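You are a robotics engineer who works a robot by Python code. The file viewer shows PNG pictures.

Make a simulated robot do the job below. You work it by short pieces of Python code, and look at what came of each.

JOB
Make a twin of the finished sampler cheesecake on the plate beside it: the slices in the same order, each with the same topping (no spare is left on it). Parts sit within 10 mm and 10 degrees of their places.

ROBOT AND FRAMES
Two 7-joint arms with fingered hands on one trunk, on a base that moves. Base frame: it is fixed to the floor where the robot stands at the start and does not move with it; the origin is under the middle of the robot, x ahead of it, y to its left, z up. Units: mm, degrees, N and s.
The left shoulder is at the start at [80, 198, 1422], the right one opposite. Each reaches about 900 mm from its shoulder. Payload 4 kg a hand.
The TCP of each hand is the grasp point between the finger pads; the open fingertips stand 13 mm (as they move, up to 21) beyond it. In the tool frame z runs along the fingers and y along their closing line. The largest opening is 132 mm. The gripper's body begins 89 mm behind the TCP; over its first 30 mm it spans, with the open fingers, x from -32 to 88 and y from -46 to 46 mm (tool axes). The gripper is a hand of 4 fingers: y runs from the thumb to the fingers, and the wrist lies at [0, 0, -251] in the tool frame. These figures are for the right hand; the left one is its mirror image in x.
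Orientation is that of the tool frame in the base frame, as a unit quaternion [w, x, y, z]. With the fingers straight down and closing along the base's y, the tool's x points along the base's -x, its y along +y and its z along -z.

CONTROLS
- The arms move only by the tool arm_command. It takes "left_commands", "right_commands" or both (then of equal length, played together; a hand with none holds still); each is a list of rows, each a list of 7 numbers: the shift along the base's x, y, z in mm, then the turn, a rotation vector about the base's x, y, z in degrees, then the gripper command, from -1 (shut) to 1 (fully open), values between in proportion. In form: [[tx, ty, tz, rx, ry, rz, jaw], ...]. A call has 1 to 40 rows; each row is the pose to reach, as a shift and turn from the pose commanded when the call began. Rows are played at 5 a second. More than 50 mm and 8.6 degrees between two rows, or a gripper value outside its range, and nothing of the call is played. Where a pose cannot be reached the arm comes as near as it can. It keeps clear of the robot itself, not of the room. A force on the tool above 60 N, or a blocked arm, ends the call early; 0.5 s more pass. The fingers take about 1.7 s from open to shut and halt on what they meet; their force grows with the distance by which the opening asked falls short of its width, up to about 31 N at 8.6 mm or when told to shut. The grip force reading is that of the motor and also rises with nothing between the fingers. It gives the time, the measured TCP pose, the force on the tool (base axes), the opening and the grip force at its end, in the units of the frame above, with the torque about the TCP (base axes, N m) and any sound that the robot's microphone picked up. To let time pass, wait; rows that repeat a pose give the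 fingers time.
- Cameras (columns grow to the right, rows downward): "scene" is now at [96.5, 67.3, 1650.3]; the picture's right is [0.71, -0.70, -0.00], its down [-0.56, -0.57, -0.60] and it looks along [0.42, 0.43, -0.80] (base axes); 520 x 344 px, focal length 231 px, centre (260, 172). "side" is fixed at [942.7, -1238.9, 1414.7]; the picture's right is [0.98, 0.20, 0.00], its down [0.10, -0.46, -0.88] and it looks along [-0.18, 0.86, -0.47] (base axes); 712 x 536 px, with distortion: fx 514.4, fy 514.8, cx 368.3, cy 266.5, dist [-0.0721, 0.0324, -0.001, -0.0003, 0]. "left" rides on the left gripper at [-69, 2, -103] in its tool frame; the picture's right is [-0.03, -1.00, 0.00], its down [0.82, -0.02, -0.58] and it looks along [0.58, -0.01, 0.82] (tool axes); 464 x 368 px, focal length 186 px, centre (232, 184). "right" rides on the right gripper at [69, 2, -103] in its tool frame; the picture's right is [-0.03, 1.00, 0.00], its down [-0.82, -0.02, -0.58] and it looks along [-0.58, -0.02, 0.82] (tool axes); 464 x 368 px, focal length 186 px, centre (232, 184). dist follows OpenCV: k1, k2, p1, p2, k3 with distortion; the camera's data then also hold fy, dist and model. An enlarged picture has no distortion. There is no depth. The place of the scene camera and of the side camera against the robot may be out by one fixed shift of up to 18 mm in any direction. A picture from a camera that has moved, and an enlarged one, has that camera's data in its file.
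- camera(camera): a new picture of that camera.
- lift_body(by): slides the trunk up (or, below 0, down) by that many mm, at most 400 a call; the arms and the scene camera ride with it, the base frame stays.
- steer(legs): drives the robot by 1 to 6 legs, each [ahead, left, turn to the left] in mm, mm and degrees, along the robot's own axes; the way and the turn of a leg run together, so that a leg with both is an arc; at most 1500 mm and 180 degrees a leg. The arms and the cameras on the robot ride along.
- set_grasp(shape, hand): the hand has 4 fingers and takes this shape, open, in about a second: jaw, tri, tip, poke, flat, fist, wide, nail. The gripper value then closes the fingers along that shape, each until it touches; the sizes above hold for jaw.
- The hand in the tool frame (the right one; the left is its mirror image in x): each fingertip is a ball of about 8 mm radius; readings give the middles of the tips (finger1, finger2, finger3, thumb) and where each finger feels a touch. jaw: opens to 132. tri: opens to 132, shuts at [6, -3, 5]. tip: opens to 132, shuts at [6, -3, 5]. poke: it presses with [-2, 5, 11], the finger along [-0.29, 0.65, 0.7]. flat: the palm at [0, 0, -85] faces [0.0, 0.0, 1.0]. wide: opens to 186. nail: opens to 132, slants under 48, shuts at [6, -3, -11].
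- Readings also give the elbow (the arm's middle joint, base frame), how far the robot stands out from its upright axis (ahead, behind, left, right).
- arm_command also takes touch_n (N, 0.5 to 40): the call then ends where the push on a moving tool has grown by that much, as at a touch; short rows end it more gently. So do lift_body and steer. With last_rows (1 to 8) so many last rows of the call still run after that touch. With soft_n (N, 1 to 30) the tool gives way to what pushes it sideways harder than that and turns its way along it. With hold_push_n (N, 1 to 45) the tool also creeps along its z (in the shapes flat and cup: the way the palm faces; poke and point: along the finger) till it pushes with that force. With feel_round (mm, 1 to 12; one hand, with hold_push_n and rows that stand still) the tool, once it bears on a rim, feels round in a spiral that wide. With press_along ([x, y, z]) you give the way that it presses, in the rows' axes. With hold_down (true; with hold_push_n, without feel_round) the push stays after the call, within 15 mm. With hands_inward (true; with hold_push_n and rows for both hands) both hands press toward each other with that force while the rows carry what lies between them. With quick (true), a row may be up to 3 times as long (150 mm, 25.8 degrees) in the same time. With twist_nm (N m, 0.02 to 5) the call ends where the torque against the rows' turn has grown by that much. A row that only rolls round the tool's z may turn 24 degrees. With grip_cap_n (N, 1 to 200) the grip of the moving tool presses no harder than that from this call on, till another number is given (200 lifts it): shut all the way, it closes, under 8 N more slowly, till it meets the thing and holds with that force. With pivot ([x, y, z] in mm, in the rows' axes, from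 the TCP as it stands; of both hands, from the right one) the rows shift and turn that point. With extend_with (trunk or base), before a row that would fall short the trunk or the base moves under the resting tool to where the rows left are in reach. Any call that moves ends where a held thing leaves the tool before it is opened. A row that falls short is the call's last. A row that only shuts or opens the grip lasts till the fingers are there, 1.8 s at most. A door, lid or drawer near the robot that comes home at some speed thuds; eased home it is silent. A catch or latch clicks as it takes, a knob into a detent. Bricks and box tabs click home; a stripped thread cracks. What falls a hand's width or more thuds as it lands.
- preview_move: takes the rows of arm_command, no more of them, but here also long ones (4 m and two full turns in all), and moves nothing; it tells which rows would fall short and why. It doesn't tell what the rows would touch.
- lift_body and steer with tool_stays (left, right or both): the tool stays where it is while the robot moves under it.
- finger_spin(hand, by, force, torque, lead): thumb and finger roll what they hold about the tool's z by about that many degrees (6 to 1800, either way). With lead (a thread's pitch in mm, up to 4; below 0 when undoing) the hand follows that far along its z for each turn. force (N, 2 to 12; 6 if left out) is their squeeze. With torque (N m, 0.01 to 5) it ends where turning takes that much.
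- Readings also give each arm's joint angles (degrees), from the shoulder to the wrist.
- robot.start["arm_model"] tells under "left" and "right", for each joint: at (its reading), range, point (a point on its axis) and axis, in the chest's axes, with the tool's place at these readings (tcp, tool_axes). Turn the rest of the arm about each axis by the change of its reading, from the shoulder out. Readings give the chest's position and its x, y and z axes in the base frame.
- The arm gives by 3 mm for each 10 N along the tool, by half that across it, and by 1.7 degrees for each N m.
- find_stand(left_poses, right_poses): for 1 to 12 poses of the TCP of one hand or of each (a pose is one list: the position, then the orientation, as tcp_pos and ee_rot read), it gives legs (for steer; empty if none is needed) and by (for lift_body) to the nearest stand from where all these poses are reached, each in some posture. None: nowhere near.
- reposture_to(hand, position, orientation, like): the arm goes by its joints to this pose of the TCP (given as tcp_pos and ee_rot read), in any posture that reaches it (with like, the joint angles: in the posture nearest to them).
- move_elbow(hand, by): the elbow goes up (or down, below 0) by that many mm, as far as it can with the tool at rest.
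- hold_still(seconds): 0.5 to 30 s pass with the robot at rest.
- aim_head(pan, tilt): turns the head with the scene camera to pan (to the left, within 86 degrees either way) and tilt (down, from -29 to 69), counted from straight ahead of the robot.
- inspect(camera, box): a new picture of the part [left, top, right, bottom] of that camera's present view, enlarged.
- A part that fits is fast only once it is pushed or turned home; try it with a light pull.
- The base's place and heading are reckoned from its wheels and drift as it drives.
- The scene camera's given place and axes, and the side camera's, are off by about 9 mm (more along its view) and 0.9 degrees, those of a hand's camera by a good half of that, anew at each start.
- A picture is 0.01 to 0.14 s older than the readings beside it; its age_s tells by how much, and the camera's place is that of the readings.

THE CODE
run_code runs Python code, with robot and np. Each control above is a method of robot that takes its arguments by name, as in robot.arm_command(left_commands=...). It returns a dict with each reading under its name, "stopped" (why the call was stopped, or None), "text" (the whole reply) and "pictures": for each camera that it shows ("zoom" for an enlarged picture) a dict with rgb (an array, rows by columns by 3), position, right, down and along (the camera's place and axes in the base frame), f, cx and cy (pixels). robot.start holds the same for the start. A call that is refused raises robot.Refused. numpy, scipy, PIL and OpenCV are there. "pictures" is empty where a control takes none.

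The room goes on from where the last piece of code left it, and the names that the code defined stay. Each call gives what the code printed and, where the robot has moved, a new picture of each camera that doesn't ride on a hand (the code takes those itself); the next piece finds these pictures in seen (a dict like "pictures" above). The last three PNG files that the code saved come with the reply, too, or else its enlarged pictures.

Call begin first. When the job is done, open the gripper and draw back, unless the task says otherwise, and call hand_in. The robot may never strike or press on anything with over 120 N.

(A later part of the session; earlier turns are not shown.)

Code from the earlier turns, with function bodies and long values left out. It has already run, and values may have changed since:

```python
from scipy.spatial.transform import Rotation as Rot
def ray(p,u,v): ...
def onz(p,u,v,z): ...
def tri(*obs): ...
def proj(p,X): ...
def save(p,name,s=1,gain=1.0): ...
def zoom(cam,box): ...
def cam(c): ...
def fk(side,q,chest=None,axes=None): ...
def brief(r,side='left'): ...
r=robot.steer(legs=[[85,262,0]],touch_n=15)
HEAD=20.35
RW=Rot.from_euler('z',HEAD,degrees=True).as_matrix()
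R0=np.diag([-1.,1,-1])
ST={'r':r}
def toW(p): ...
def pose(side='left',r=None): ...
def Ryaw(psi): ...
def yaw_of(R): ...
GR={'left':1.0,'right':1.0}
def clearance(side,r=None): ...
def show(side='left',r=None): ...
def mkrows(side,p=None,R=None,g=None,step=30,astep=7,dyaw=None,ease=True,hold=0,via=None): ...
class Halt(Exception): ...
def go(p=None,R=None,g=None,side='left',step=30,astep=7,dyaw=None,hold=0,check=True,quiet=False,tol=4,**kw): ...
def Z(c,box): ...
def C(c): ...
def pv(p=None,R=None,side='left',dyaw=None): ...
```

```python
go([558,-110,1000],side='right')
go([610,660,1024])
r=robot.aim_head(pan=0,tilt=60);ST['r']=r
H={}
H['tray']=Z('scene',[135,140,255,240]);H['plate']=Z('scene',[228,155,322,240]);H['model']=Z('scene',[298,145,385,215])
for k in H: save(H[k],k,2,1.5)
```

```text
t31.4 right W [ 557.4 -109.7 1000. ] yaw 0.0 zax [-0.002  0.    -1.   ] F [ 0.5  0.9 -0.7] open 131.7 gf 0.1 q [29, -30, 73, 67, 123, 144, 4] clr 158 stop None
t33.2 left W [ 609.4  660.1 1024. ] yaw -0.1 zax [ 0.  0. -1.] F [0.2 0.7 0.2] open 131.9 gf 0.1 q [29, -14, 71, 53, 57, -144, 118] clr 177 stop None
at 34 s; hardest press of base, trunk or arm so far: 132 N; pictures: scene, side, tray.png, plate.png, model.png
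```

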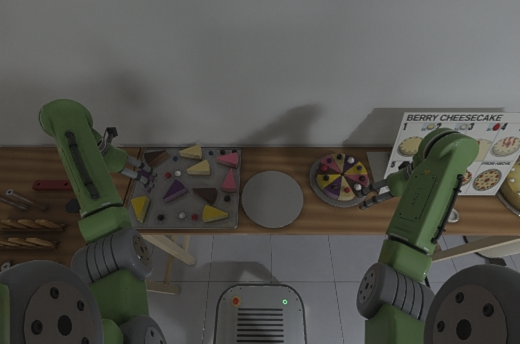

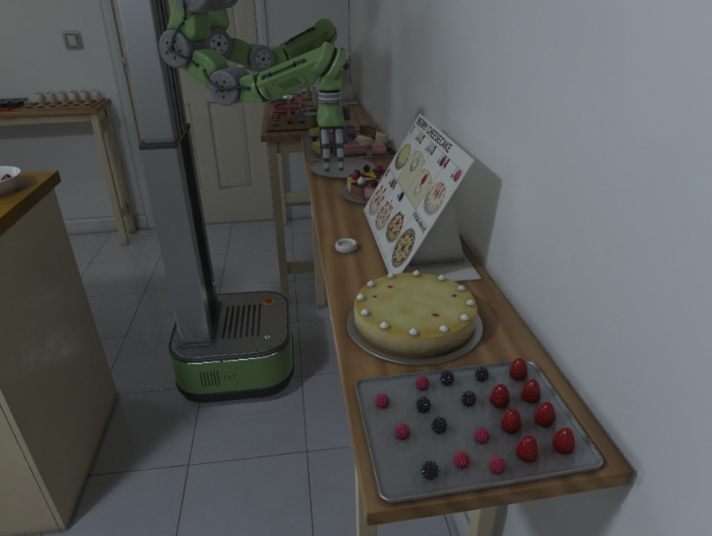

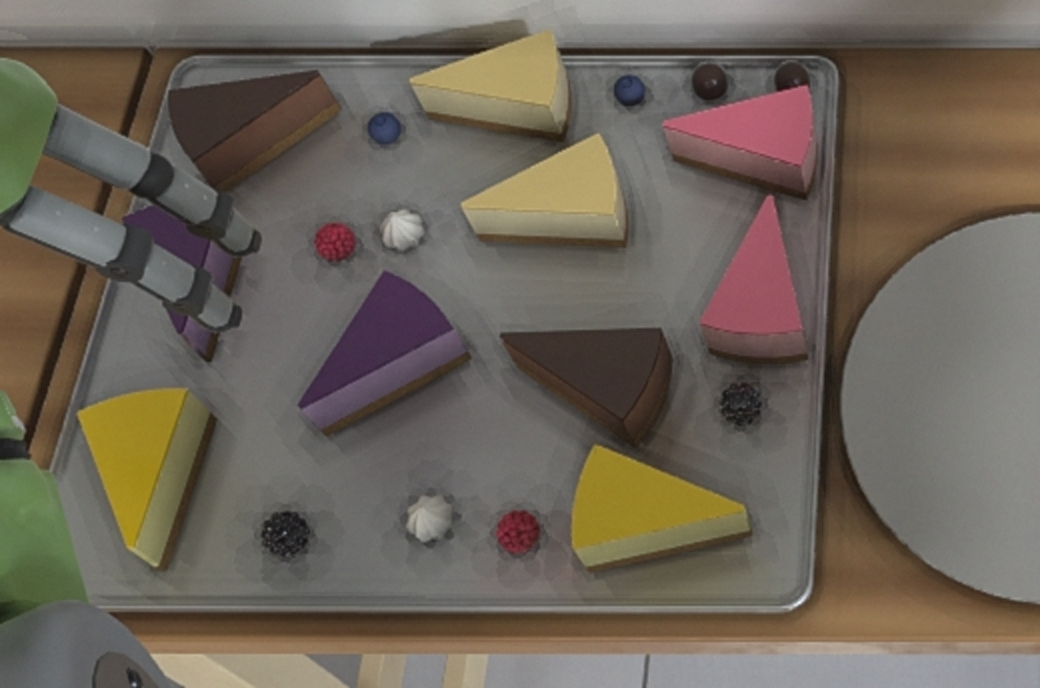

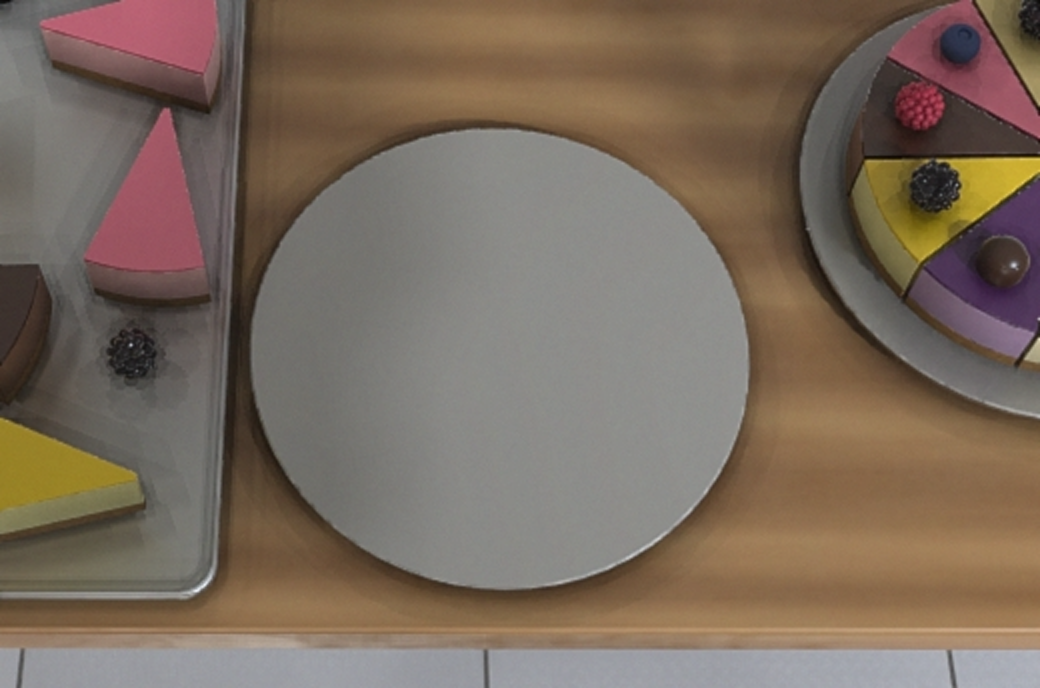

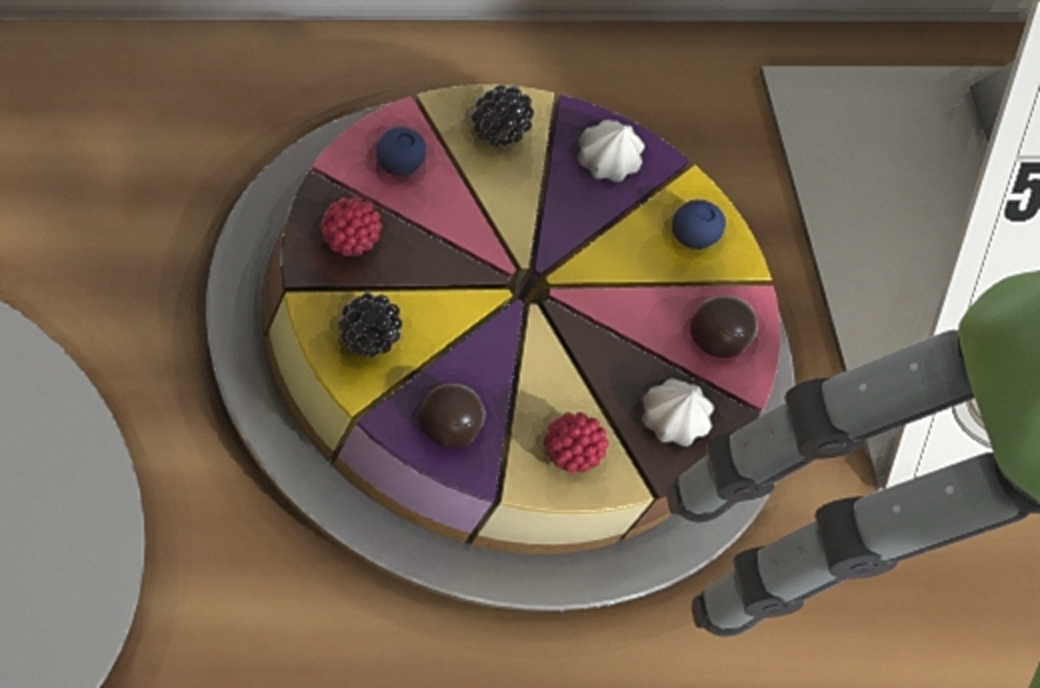

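```python
V=[]
def snap(box=None,c='left'):
    p=C(c) if box is None else Z(c,box)
    p['tcp'],p['R']=pose('left');return p
def turnto(p,psi,**kw):
    # psi is an unwrapped yaw, tracked in ST
    d=psi-ST['yaw'];cur=yaw_of(pose()[1]);d+=((ST['yaw']-cur+180)%360-180)
    r=go(p,Ryaw(psi),dyaw=d,**kw);ST['yaw']=psi;return r
ST['yaw']=0
turnto([700,520,1040],0);V.append(snap())
turnto([660,560,1040],-90);V.append(snap())
turnto([610,520,1040],-180);V.append(snap())
for i,v in enumerate(V): save(v,f'v{i}',2,1.3)
```

```text
t36.7 left W [ 701.  521. 1040.] yaw -0.1 zax [ 0.     0.002 -1.   ] F [-0.9  0.4  0.8] open 131.9 gf 0.0 q [8, -3, 72, 41, 55, -142, 137] clr 195 stop None
t40.0 left W [ 659.2  561.  1039.8] yaw -90.0 zax [-0.    -0.003 -1.   ] F [-0.5 -1.2  0.6] open 131.9 gf 0.1 q [14, -10, 68, 55, 61, -149, 47] clr 190 stop None
t43.5 left W [ 610.6  519.8 1038.5] yaw -179.7 zax [ 0.001  0.004 -1.   ] F [0.2 1.  0.6] open 131.9 gf 0.0 q [10, -27, 78, 62, 60, -148, -39] clr 184 stop None
at 43 s; hardest press of base, trunk or arm so far: 132 N; pictures: scene, side, v0.png, v1.png, v2.png
```

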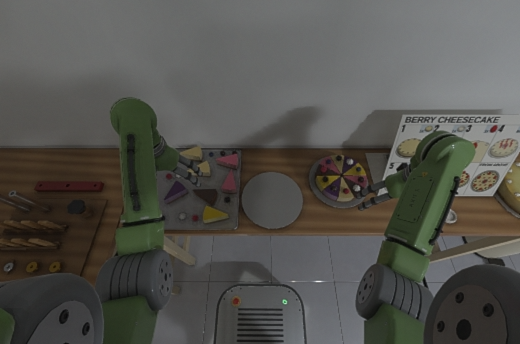

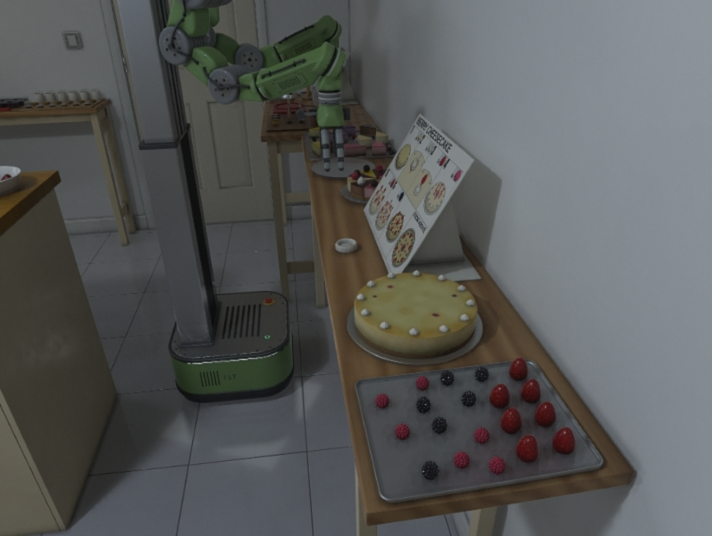

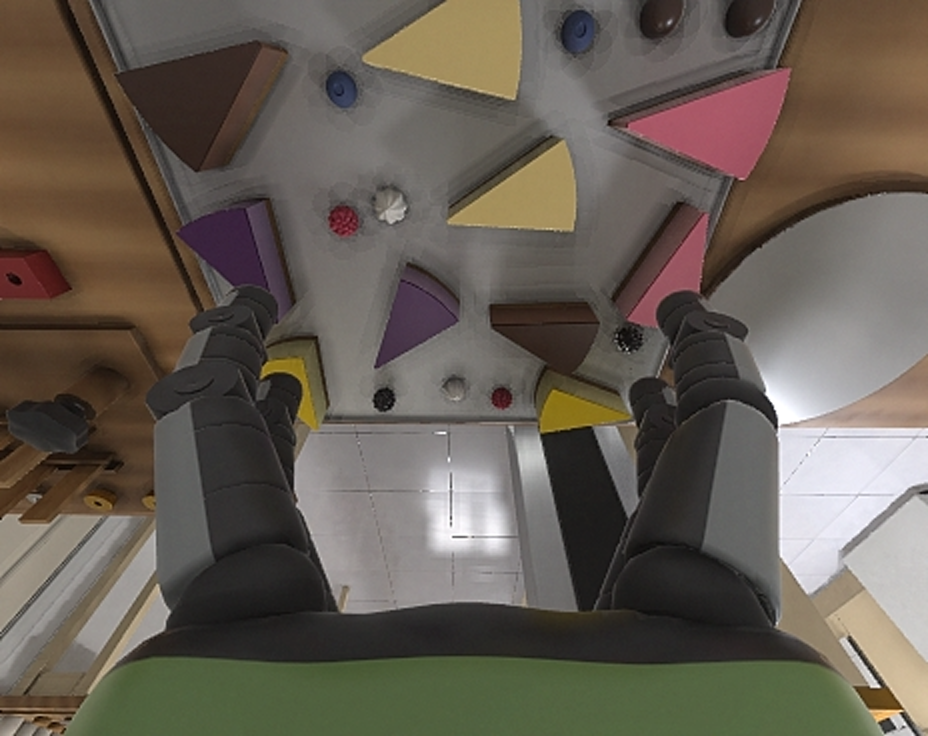

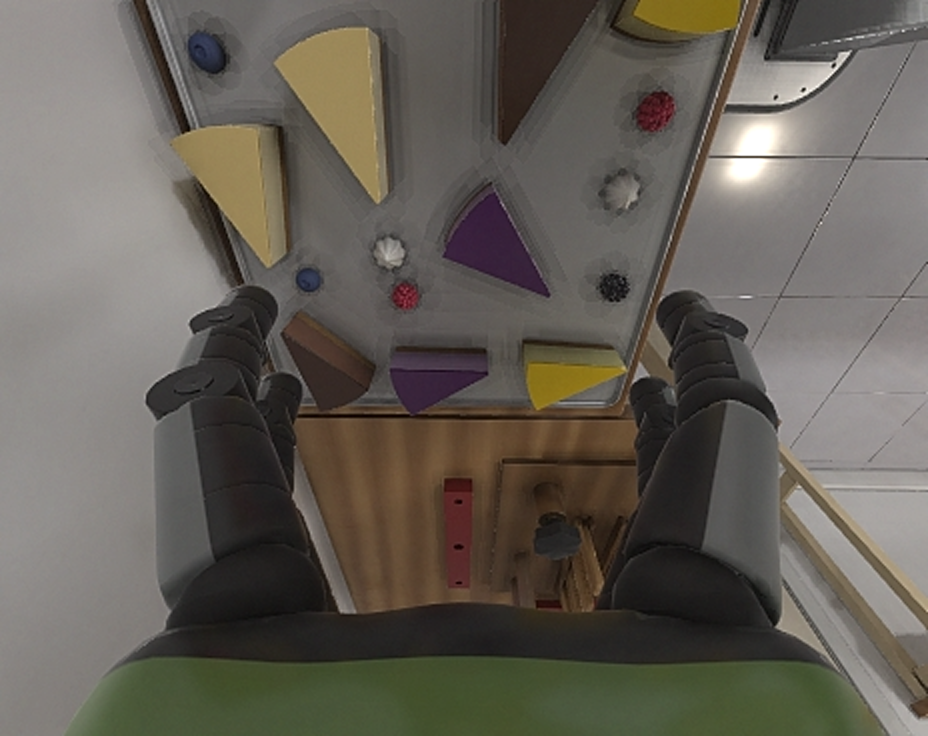

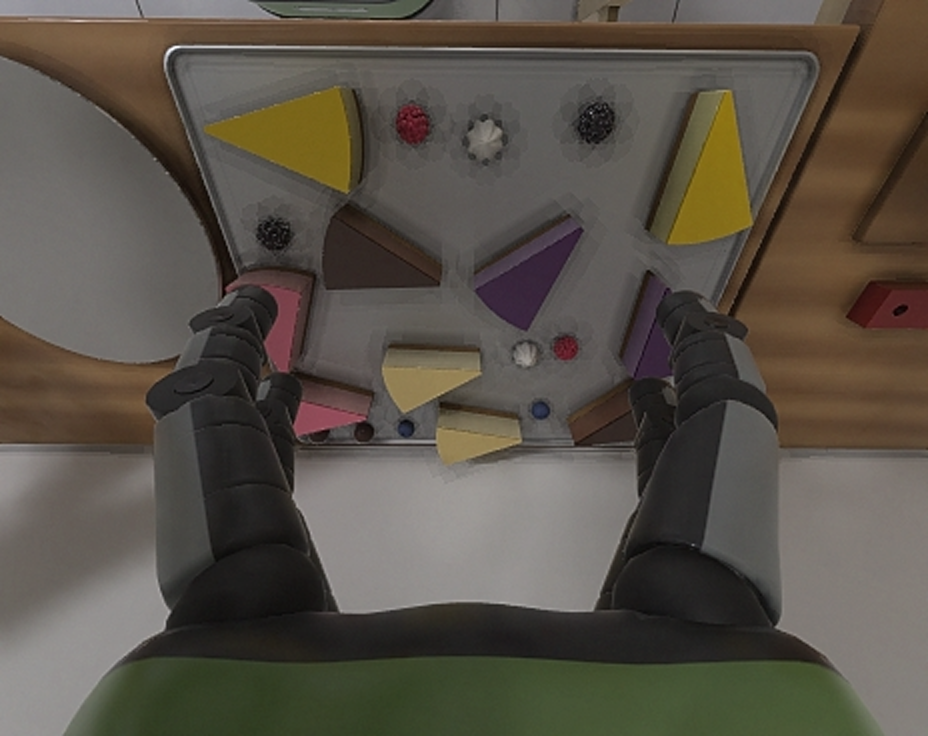

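```python
from scipy.optimize import least_squares
OBS={
'rasp1':[(343,220),(405,296),(565,347),(334,242)],
'ros1':[(389,205),(389,252),(525,354),(402,229)],
'blue1':[(341,89),(308,279),(540,410),(384,128)],
'blue2':[(578,31),(206,51),(406,428),(629,90)],
'rasp2':[(501,397),(656,110),(413,123),(517,531)],
'ros2':[(455,389),(621,190),(485,139),(429,518)],
'black1':[(384,399),(613,287),(596,122),(285,534)],
'black2':[(628,338),None,(274,233),(740,404)],
'choc1':[(662,15),None,(364,432),(709,80)],
'choc2':[(749,14),None,None,(791,79)],
'cB_t':[(448,224),(378,205),(481,370),(461,208)],
'cB_1':[(563,138),(275,63),(404,412),(600,134)],
'cB_2':[(573,231),(366,27),(383,367),(616,214)],
'cA_t':[(362,62),(269,268),(521,440),(410,80)],
'cA_1':[None,(171,143),(450,465),(552,31)],
'cA_2':[(513,99),(258,124),(437,431),(552,105)],
'vB_t':[(375,367),(550,297),(583,228),(299,407)],
'vB_1':[(402,279),(444,256),(527,331),(385,271)],
'vB_2':[(458,319),(494,191),(474,288),(453,327)],
'yA_t':[None,(626,370),(727,90),(132,548)],
'yA_1':[None,(526,363),(666,244),(188,389)],
'yA_2':[None,(538,410),(752,224),(79,411)],
'yB_t':[(629,418),None,(204,130),(744,510)],
'yB_1':[(541,433),None,(339,86),(576,546)],
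'yB_2':[(552,388),None,(346,193),(595,445)],
}
def corr(p,c):
    # c: 6 numbers, shift and turn in the camera's own axes
    q=dict(p);A=np.stack([p['right'],p['down'],p['along']],1)
    q['position']=p['position']+A@c[:3]
    B=A@Rot.from_rotvec(np.radians(c[3:6])).as_matrix()
    q['right'],q['down'],q['along']=B.T
    return q
views=V[:3]+[H['tray']]
names=list(OBS)
X0=np.array([tri(*[(views[i],o[0]/2,o[1]/2) for i,o in enumerate(OBS[n]) if o])[0] for n in names])
def res(x):
    vs=[corr(v,x[:6]) for v in views[:3]]+[corr(views[3],x[6:12])]
    X=x[12:].reshape(-1,3);e=[]
    for j,n in enumerate(names):
        for i,o in enumerate(OBS[n]):
            if o: e+=list((proj(vs[i],X[j])[0]-np.array(o)/2)/0.6)
    return np.r_[e,x[:3]/3,x[3:6]/0.4,x[6:9]/7,x[9:12]/0.6]
s=least_squares(res,np.r_[np.zeros(12),X0.ravel()])
print(s.x[:12].round(2),np.sqrt(np.mean(s.fun**2)),np.abs(s.fun).max())
P=dict(zip(names,s.x[12:].reshape(-1,3)))
for n in names: print(n,P[n].round(1))
for k in ('cB','cA','vB','yA','yB'):
    t,a,b=P[k+'_t'],P[k+'_1'],P[k+'_2'];print(k,np.linalg.norm(a-t).round(1),np.linalg.norm(b-t).round(1),np.linalg.norm(a-b).round(1))
```

```text
[  0.47  -2.17  -5.86   0.06  -0.72   0.56 -10.36  -2.86  22.48   0.2
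   0.03  -0.54] 0.8079237860243037 3.2115557044833993
rasp1 [709.2 610.5 870.2]
ros1 [719.1 576.6 867.5]
blue1 [784.  598.2 869. ]
blue2 [810.6 462.1 870.3]
rasp2 [547.2 487.3 871.3]
ros2 [555.1 532.6 867.6]
black1 [545.1 600.7 870.9]
black2 [615.1 383.6 871.9]
choc1 [817.7 417.6 869.8]
choc2 [818.3 370.6 870.6]
cB_t [714.9 535.5 899.1]
cB_1 [761.8 468.4 898. ]
cB_2 [711.8 454.1 898.9]
cA_t [794.4 576.6 901.1]
cA_1 [835.5 505.8 892.8]
cA_2 [779.4 496.6 899.8]
vB_t [600.9 596.6 898. ]
vB_1 [676.6 568.2 898.8]
vB_2 [644.9 528.2 897.1]
yA_t [529.  660.1 897. ]
yA_1 [611.2 655.1 895.5]
yA_2 [596.5 702.3 900.8]
yB_t [549.9 373.8 898.5]
yB_1 [530.4 451.7 898.9]
yB_2 [581.8 448.2 899. ]
cB 81.9 81.4 52.0
cA 82.3 81.4 57.3
vB 80.9 81.4 51.1
yA 82.4 79.7 49.7
yB 80.2 80.9 51.5
at 43 s; hardest press of base, trunk or arm so far: 132 N; pictures: none, as the robot has not moved
```

```python
CL=s.x[:6].copy();CH=s.x[6:12].copy()
turnto([660,470,1040],-270);V.append(snap())
turnto([660,290,1020],-270);V.append(snap())
print(pv([665,170,1020]))
turnto([665,190,1020],-270);V.append(snap())
for i in (3,4,5): save(V[i],f'v{i}',2,1.3)
```

```text
t47.5 left W [ 660.9  469.1 1041. ] yaw 89.9 zax [-0.001  0.002 -1.   ] F [-0.   1.4  0.1] open 131.9 gf 0.2 q [2, -14, 72, 54, 59, -147, -122] clr 196 stop None
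t49.8 left W [ 658.7  289.9 1020.8] yaw 89.8 zax [-0.004 -0.001 -1.   ] F [ 1.1  0.2 -0.6] open 131.9 gf 0.0 q [-22, -7, 68, 47, 52, -137, -106] clr 204 stop None
every row is in reach
t51.4 left W [ 665.2  191.8 1020.3] yaw 90.4 zax [ 0.002  0.004 -1.   ] F [-0.2 -0.6 -0.4] open 131.9 gf 0.1 q [-32, 8, 59, 37, 47, -130, -100] clr 184 stop None
at 51 s; hardest press of base, trunk or arm so far: 132 N; pictures: scene, side, v3.png, v4.png, v5.png
```

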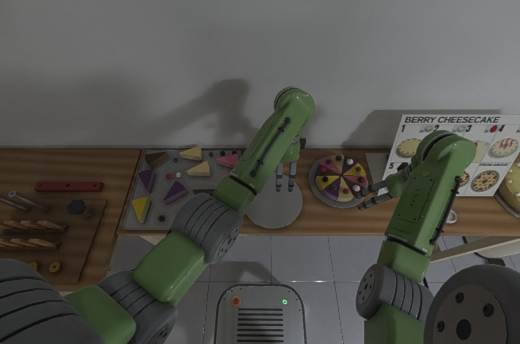

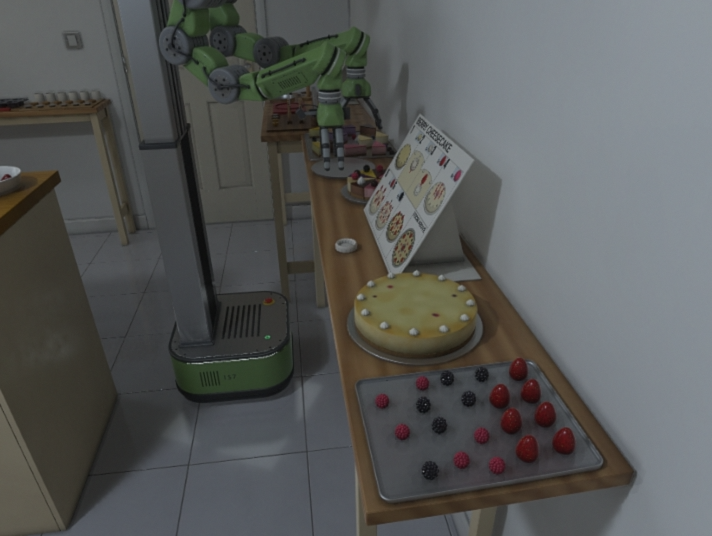

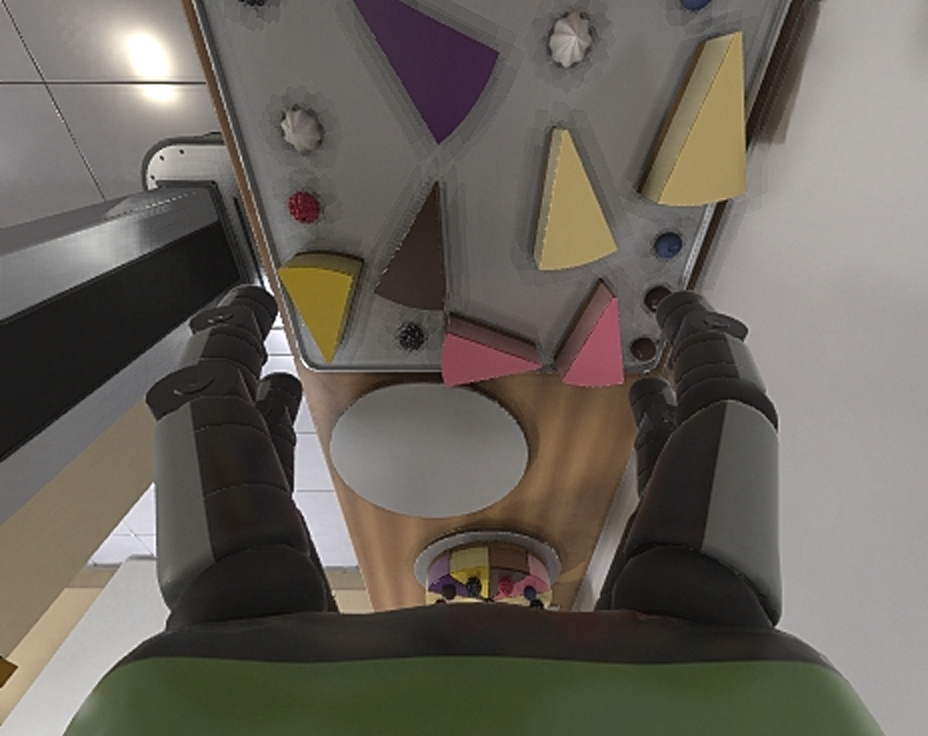

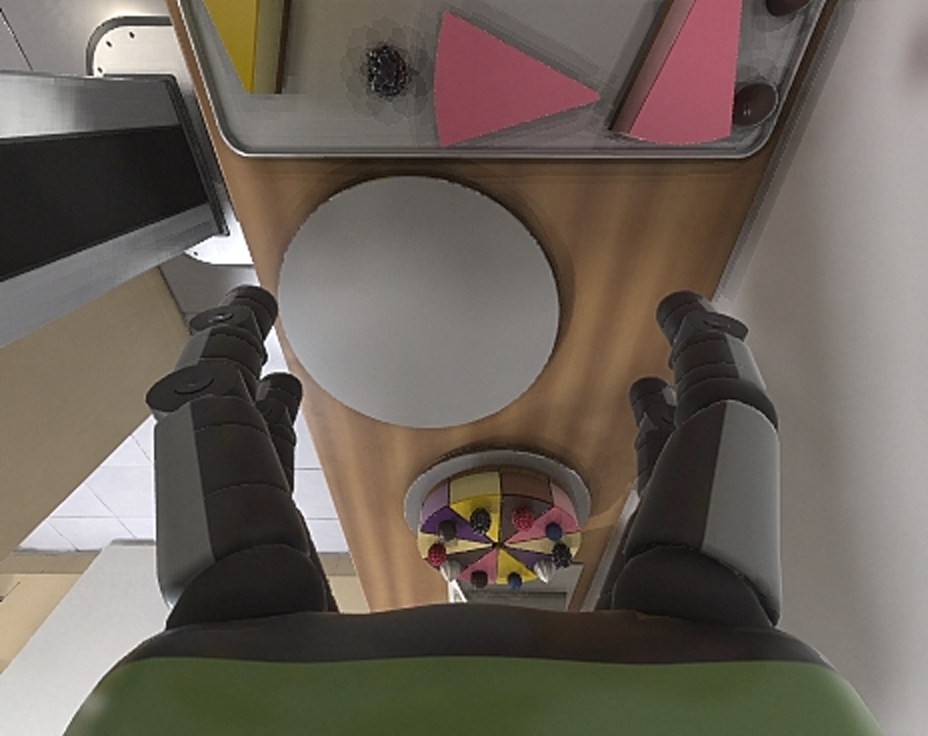

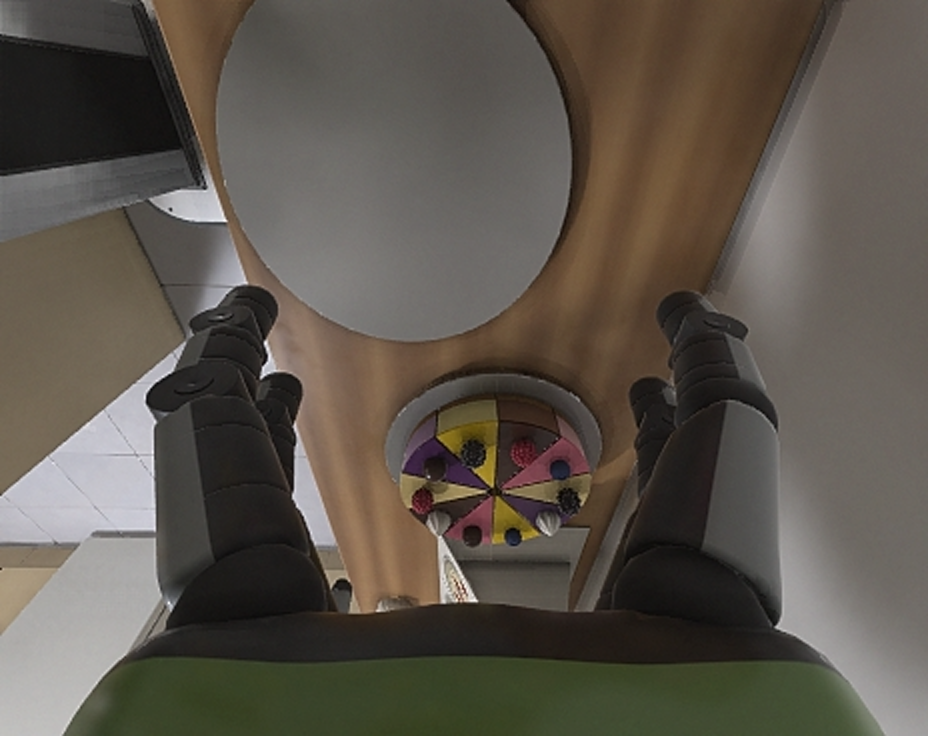

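```python
Vm=snap([185,180,310,285]);save(Vm,'vm',2,1.4)
turnto([620,240,1000],-180)
V.append(snap())
r=robot.set_grasp(shape='tip',hand='left');ST['r']=r;show();print(r['left_fingertips'])
go(g=-0.2,hold=3);print(ST['r']['left_fingertips'])
save(C('left'),'l',2,1.3)
save(zoom('scene',[225,110,335,230]),'z',2,1.5)
```

```text
t54.9 left W [621.4 238.3 998.9] yaw 179.7 zax [ 0.006  0.001 -1.   ] F [-0.1  0.1  0.4] open 131.9 gf 0.0 q [-30, -14, 81, 34, 43, -124, -17] clr 218 stop None
t55.8 left W [619.7 237.8 999.6] yaw 179.6 zax [ 0.006  0.001 -1.   ] F [ 0.1 -0.6  0.2] open 131.9 gf 0.0 q [-30, -15, 81, 34, 43, -124, -17] clr 218 stop None
[[-18.2, 73.8, 4.9], [17.6, 74.0, 5.2], [17.7, -73.4, 4.4], [-18.7, -73.7, 5.3]]
t58.7 left W [619.7 237.8 999.6] yaw 179.6 zax [ 0.006  0.001 -1.   ] F [0.1 0.7 0.4] open 52.2 gf 0.0 q [-30, -15, 81, 34, 43, -124, -17] clr 218 stop None
[[-17.6, 34.2, 5.5], [18.3, 33.7, 4.5], [18.5, -33.9, 5.3], [-17.8, -34.7, 4.7]]
at 59 s; hardest press of base, trunk or arm so far: 132 N; pictures: scene, side, vm.png, l.png, z.png
```

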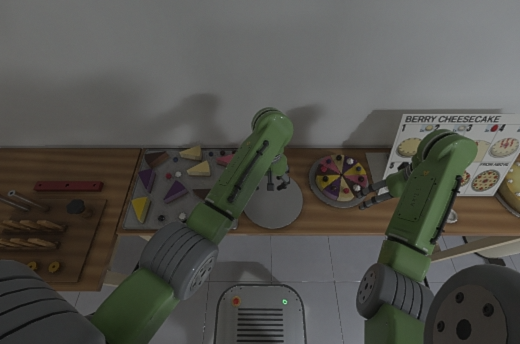

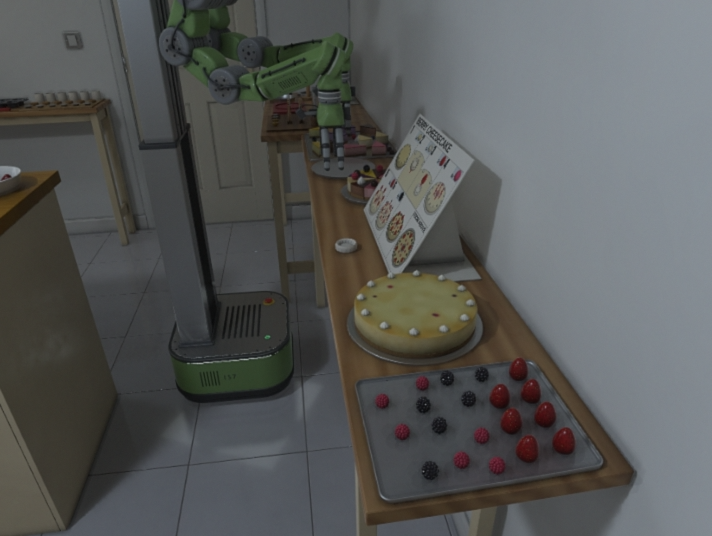

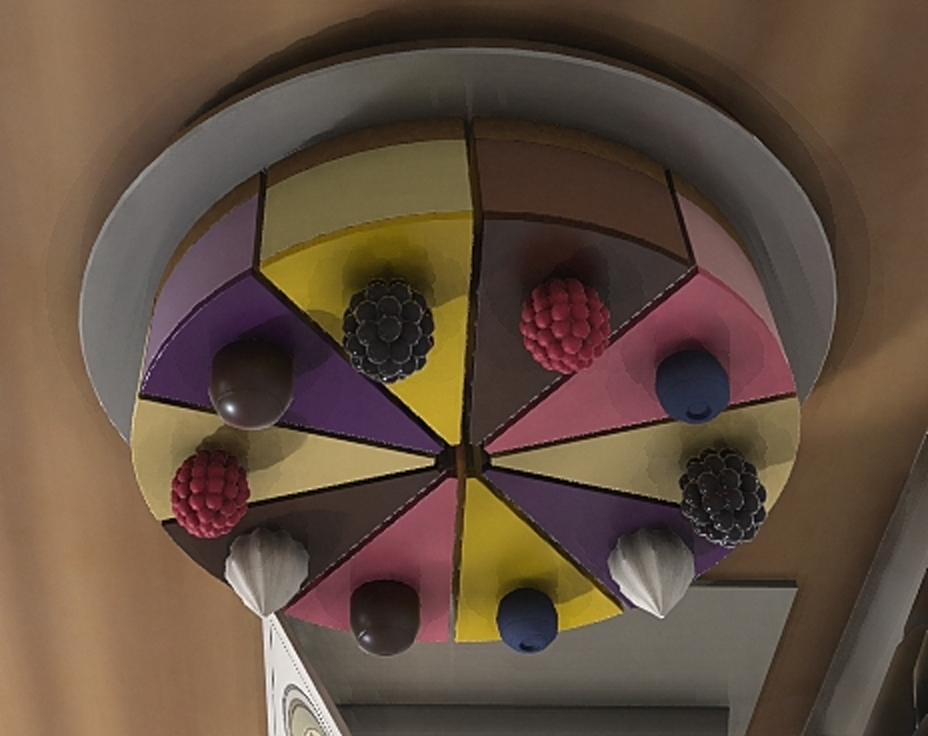

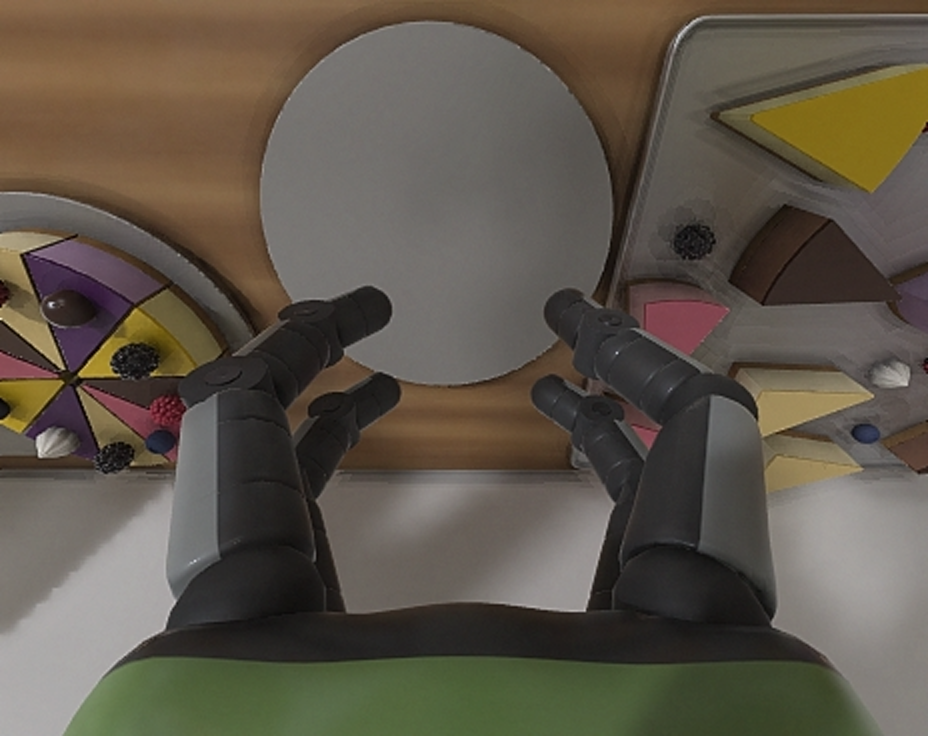

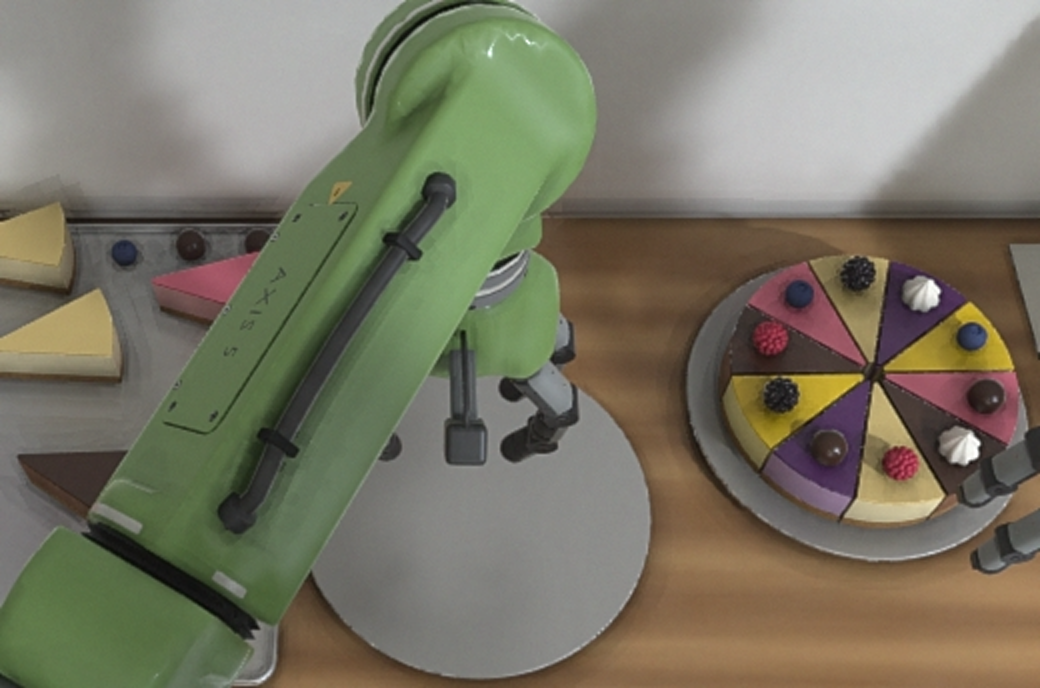

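```python
def grip(g,n=1,side='left',**kw):
    r=robot.arm_command(**{side+'_commands':[[0,0,0,0,0,0,g]]*n},**kw);ST['r']=r;GR[side]=g;return r
ims=[]
for sh in ('tip','tri','nail'):
    r=robot.set_grasp(shape=sh,hand='left');GR['left']=1
    for g in (-0.3,-0.5,-0.7,-1):
        r=grip(g);print(sh,g,r['left_opening'],r['left_finger_force'],r['left_fingertips'])
        if g in(-0.5,-1): ims.append(cam('left')['rgb'])
save(np.vstack([np.hstack(ims[0::2]),np.hstack(ims[1::2])]),'l',1,1.4)
```

```text
tip -0.3 45.5 0.0 [[-17.8, 29.0, 5.1], [18.6, 29.3, 5.1], [17.9, -28.4, 5.3], [-17.4, -30.1, 4.7]]
tip -0.5 31.5 0.0 [[-17.7, 24.0, 4.9], [17.9, 24.0, 5.5], [17.6, -24.1, 5.1], [-18.3, -23.9, 5.4]]
tip -0.7 20.1 0.0 [[-18.2, 16.3, 4.4], [18.0, 17.4, 6.0], [17.7, -16.2, 5.0], [-18.3, -18.1, 4.6]]
tip -1 0.2 27.8 [[-17.7, 7.6, 5.8], [17.9, 6.6, 5.0], [18.0, -7.0, 5.8], [-18.9, -4.6, 5.7]]
tri -0.3 44.8 0.0 [[-18.0, 29.2, 5.2], [17.5, 29.5, 4.7], [18.3, -30.3, 4.6], [-17.9, -30.3, 5.5]]
tri -0.5 31.4 0.1 [[-18.2, 23.3, 5.1], [18.0, 23.5, 4.9], [18.4, -23.3, 4.9], [-18.3, -23.7, 4.7]]
tri -0.7 17.3 0.1 [[-17.9, 16.8, 5.5], [18.3, 16.0, 5.0], [18.4, -16.5, 4.5], [-18.1, -16.8, 4.9]]
tri -1 0.0 31.1 [[-18.0, 4.5, 3.9], [17.7, 5.0, 4.3], [18.0, -6.3, 5.1], [-17.3, -4.5, 3.3]]
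nail -0.3 48.1 0.1 [[-18.2, 30.3, -10.8], [18.7, 31.2, -11.2], [18.4, -30.8, -11.6], [-18.0, -30.8, -10.8]]
nail -0.5 31.1 0.2 [[-17.9, 23.3, -10.6], [18.4, 23.3, -10.7], [18.6, -23.4, -10.3], [-17.3, -24.5, -11.2]]
nail -0.7 18.1 0.1 [[-17.9, 16.9, -11.4], [18.9, 17.5, -10.6], [18.7, -16.8, -10.7], [-17.6, -17.4, -10.1]]
nail -1 0.1 30.6 [[-18.1, 4.4, -10.6], [17.8, 4.3, -11.2], [17.3, -5.8, -10.8], [-18.3, -6.1, -10.5]]
at 80 s; hardest press of base, trunk or arm so far: 132 N; pictures: scene, side, l.png
```

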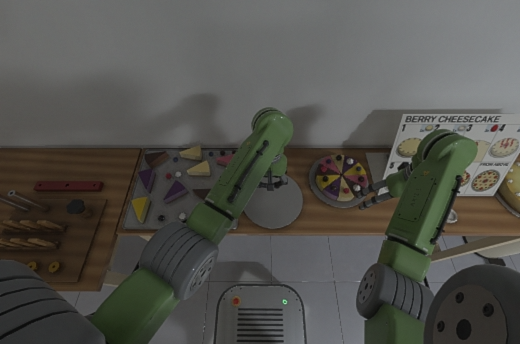

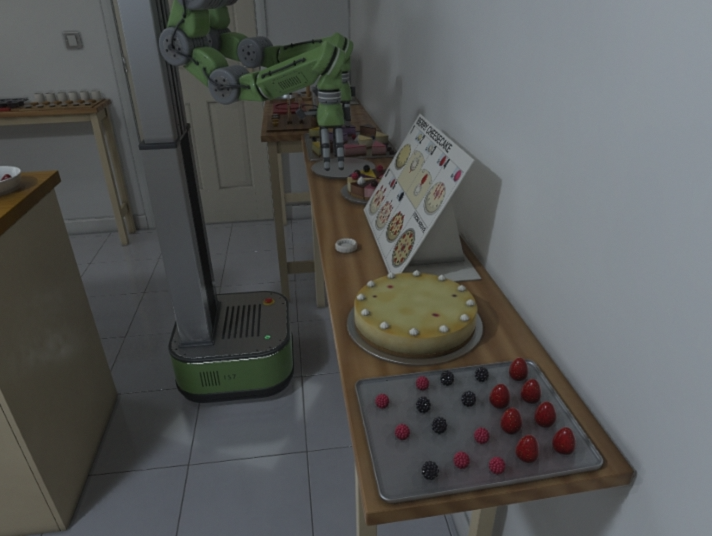

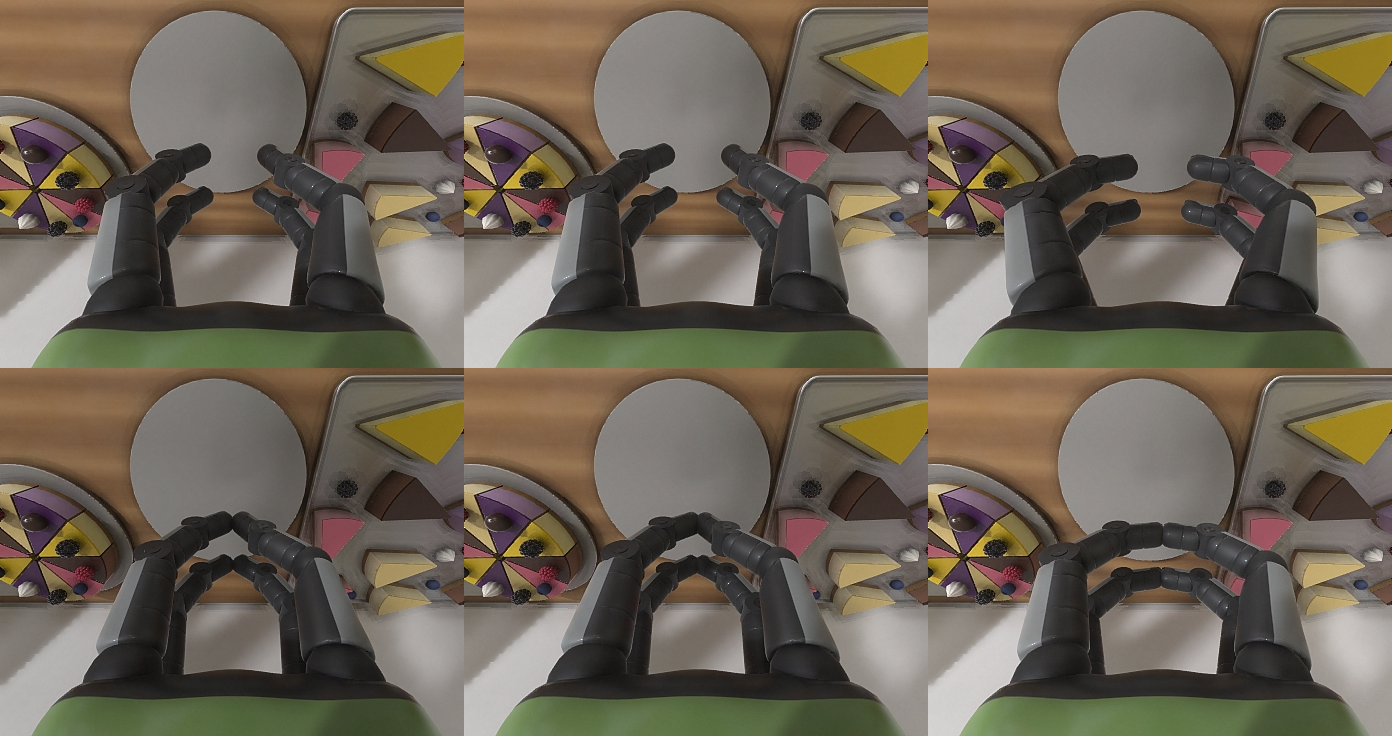

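```python
r=robot.set_grasp(shape='jaw',hand='left');ST['r']=r;GR['left']=1
def g_of(w): return w/66.-1
grip(g_of(46));print(ST['r']['left_fingertips'],ST['r']['left_opening'])
pj=snap();save(pj,'l',2,1.3)
turnto([620,225,900],-180)
go([620,225,860],step=3,touch_n=2.0);print(ST['r']['text'])
zt=pose()[0][2]
go([620,225,905])
```

```text
[[-17.5, 29.2, 4.9], [18.1, 28.5, 5.1], [18.0, -29.2, 4.8], [-18.1, -31.3, 4.8]] 46.2
t84.4 left W [619.8 226.7 899.6] yaw -180.0 zax [ 0.     0.002 -1.   ] F [-0.6  0.4 -0.1] open 45.6 gf 0.0 q [-32, -7, 63, 32, 34, -107, -24] clr 208 stop None
t86.5 left W [620.7 225.7 887.3] yaw -180.0 zax [ 0.  0. -1.] F [ 0.5  0.2 -0.5] open 45.6 gf 0.2 q [-32, -6, 61, 32, 33, -104, -26] clr 207 stop stopped in row 8 (left hand): the force on the tool changed by as much as was asked; the commanded pose now lies on the row's line, as far along as the tool got
  >> left_touch: [-, [18.4, 30.7, 15.8], -, -]
  >> stopped in row 8 (left hand): the force on the tool changed by as much as was asked; the commanded pose now lies on the row's line, as far along as the tool got
t: 86.5
left_tcp_pos: [503.5, 427.5, 887.3]
left_ee_rot: [0.0, 0.984, 0.177, 0.0]
left_ft_force: [0.4, 0.4, -0.5]
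left_torque: [0.01, 0.01, 0.02]
left_opening: 45.6
left_finger_force: 0.2
left_shape: jaw
left_fingertips: [[-17.6, 30.3, 5.2], [17.8, 31.2, 5.5], [18.0, -31.1, 5.0], [-18.3, -31.8, 6.0]]
left_touch: [-, [18.4, 30.7, 15.8], -, -]
left_joint angles: [-31.5, -6.5, 60.8, 31.9, 32.6, -104.1, -25.7]
left_elbow: [203.7, 486.0, 1194.5]
right_tcp_pos: [561.9, 91.4, 1001.5]
right_ee_rot: [-0.001, -0.177, 0.984, 0.0]
right_ft_force: [0.9, 0.2, -0.2]
right_torque: [0.02, -0.04, 0.01]
right_opening: 131.7
right_finger_force: 0.2
right_shape: jaw
right_fingertips: [[18.7, 74.0, 4.3], [-18.6, 73.5, 5.1], [-17.6, -74.2, 5.4], [18.0, -73.8, 4.8]]
right_joint angles: [28.7, -29.0, 71.3, 67.9, 124.1, 142.5, 5.5]
right_elbow: [262.5, 134.9, 1183.7]
left joints allow a turn about the tool's z of: [150.0, -200.0]
trunk travel left (down, up): [-840.0, 0.0]
robot x, y, heading: [64.2, 302.5, 20.4]
stands out: [517.0, 275.0, 290.0, 453.0]
chest position: [66.9, 299.0, 1430.0]
chest axes: [[0.9376, 0.3477, -0.0022], [-0.3477, 0.9376, 0.0009], [0.0024, -0.0001, 1.0]]
head pan, tilt: [-0.1, 60.1]
hardest press of base, trunk or arm so far: 132 N
stops so far: 1
stopped in row 8 (left hand): the force on the tool changed by as much as was asked; the commanded pose now lies on the row's line, as far along as the tool got
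t87.2 left W [620.  225.9 903.6] yaw -180.0 zax [ 0.002  0.002 -1.   ] F [ 0.2 -0.4 -1. ] open 45.6 gf 0.0 q [-32, -8, 64, 32, 34, -107, -24] clr 209 stop None
at 87 s; hardest press of base, trunk or arm so far: 132 N; pictures: scene, side, l.png
```

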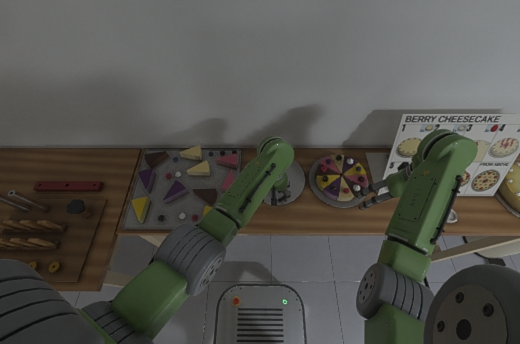

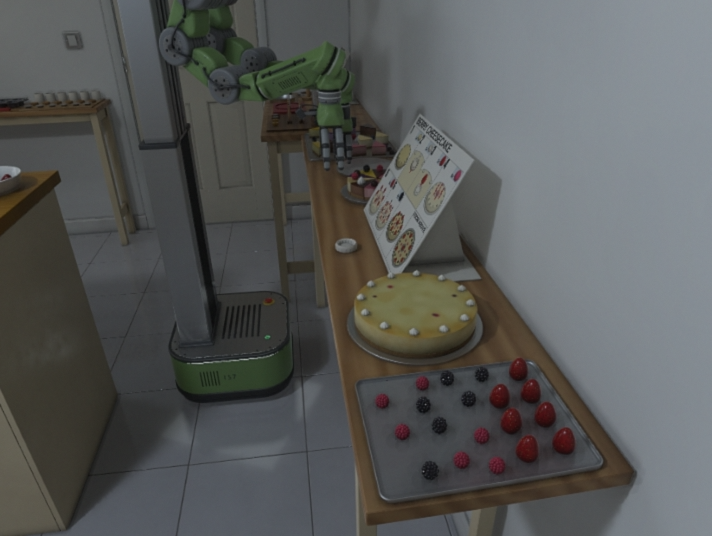

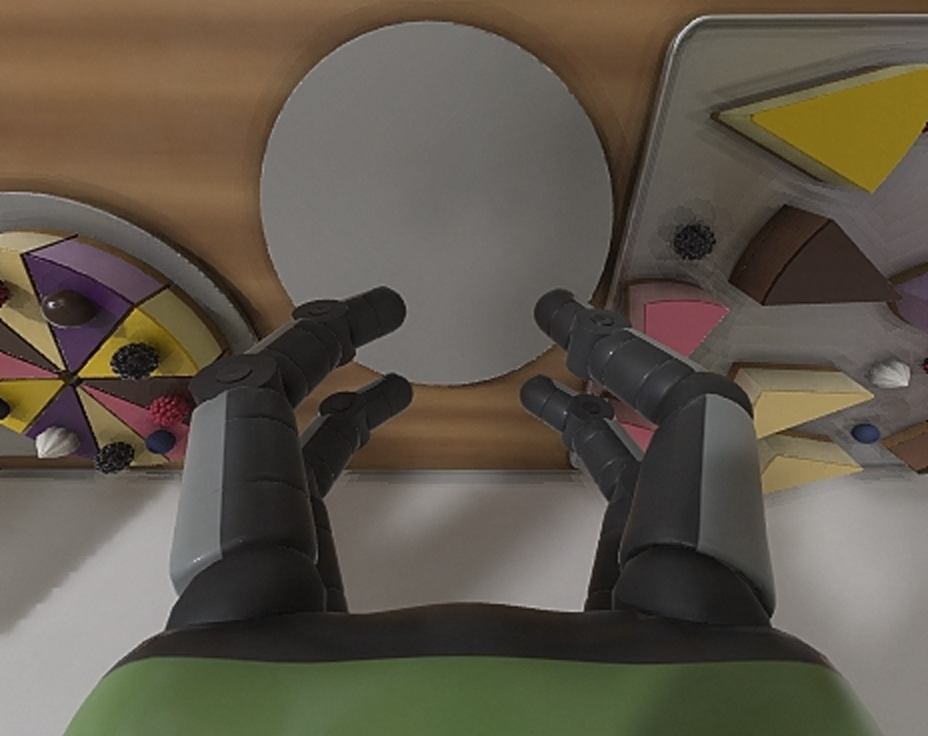

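```python
from scipy import ndimage as ndi
def sample(p,X,order=1):
    uv=proj(p,X);im=p['rgb'].astype(np.float32)
    return np.stack([ndi.map_coordinates(im[...,c],[uv[:,1]-0.5,uv[:,0]-0.5],order=order,mode='constant',cval=0) for c in range(3)],1)
def topdown(p,z,ac,lc,ha,hl,res=0.5):
    aa=np.arange(ac+ha,ac-ha,-res);ll=np.arange(lc+hl,lc-hl,-res)
    A,L=np.meshgrid(aa,ll,indexing='ij')
    X=np.stack([A.ravel(),L.ravel(),np.full(A.size,z)],1)
    return sample(p,X).reshape(len(aa),len(ll),3)
def rimpts(p,c,R,z,w=10,angs=range(0,360,6)):
    out=[]
    for a in angs:
        rr=np.arange(R-w,R+w,0.2);d=np.array([np.cos(np.radians(a)),np.sin(np.radians(a)),0])
        X=np.array([c[0],c[1],z])+rr[:,None]*d
        uv=proj(p,X);h,wd=p['rgb'].shape[:2]
        if (uv<2).any() or (uv[:,0]>wd-2).any() or (uv[:,1]>h-2).any(): continue
        s_=sample(p,X);sat=(s_[:,0]-s_[:,2])/(s_.sum(1)+1);br=s_.sum(1)
        if not(sat[:8].mean()<0.04 and br[:8].mean()>150): continue
        gsm=ndi.gaussian_filter1d(s_[:,2],2,order=1)
        k=np.argmin(gsm)
        if sat[-8:].mean()>0.1 or sat[min(k+15,len(rr)-1)]>0.1: out.append(uv[k])
    return np.array(out)
for p,c in [(V[4],CL),(V[5],CL),(V[6],CL),(V[3],CL),(H['plate'],CH)]:
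    q=corr(p,c)
    for z in (866,872):
        uv=rimpts(q,(625,225),108,z,w=16)
        X=np.array([onz(q,u,v,z) for u,v in uv])
        f=least_squares(lambda x:np.hypot(X[:,0]-x[0],X[:,1]-x[1])-x[2],[625,225,108],loss='soft_l1',f_scale=0.5)
        print(z,len(uv),f.x.round(1),np.median(np.abs(f.fun)).round(2))
# finger shape in the tool frame
q=corr(pj,CL)
for nm,u,v in [('tipL',384,309),('k1L',318,325),('k2L',245,395),('tipR',556,310),('k1R',595,335),('k2R',700,405)]:
    o,d=ray(q,u/2,v/2);o=pj['R'].T@(o-pj['tcp']);d=pj['R'].T@d
    print(nm,(o+d*(-18-o[0])/d[0]).round(1))
print(proj(q,pj['tcp']+(pj['R']@np.array([[-18,30,5],[-18,-30,5],[18,30,5],[18,-30,5]]).T).T)*2)
```

```text
866 52 [621.1 218.8 110.2] 0.23
872 50 [622.1 222.2 107.6] 0.23
866 44 [621.5 217.3 110.2] 0.21
872 40 [622.4 218.4 107.7] 0.23
866 53 [623.5 220.  110.4] 0.15
872 53 [621.6 220.3 107.6] 0.22
866 48 [622.1 219.1 109.3] 0.37
872 50 [623.3 226.1 107. ] 0.38
866 60 [624.2 223.4 109.6] 0.11
872 60 [621.5 223.7 108.7] 0.12
tipL [-18.   27.    4.4]
k1L [-18.   45.2  -7.1]
k2L [-18.   51.  -40.9]
tipR [-18.  -30.2   5.3]
k1R [-18.  -38.6 -11.1]
k2R [-18.  -53.7 -42.5]
[[375.47408872 308.06465653]
 [555.68381056 310.39773135]
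 [387.08964205 392.39234093]
 [541.41176752 394.27704676]]
at 87 s; hardest press of base, trunk or arm so far: 132 N; pictures: none, as the robot has not moved
```

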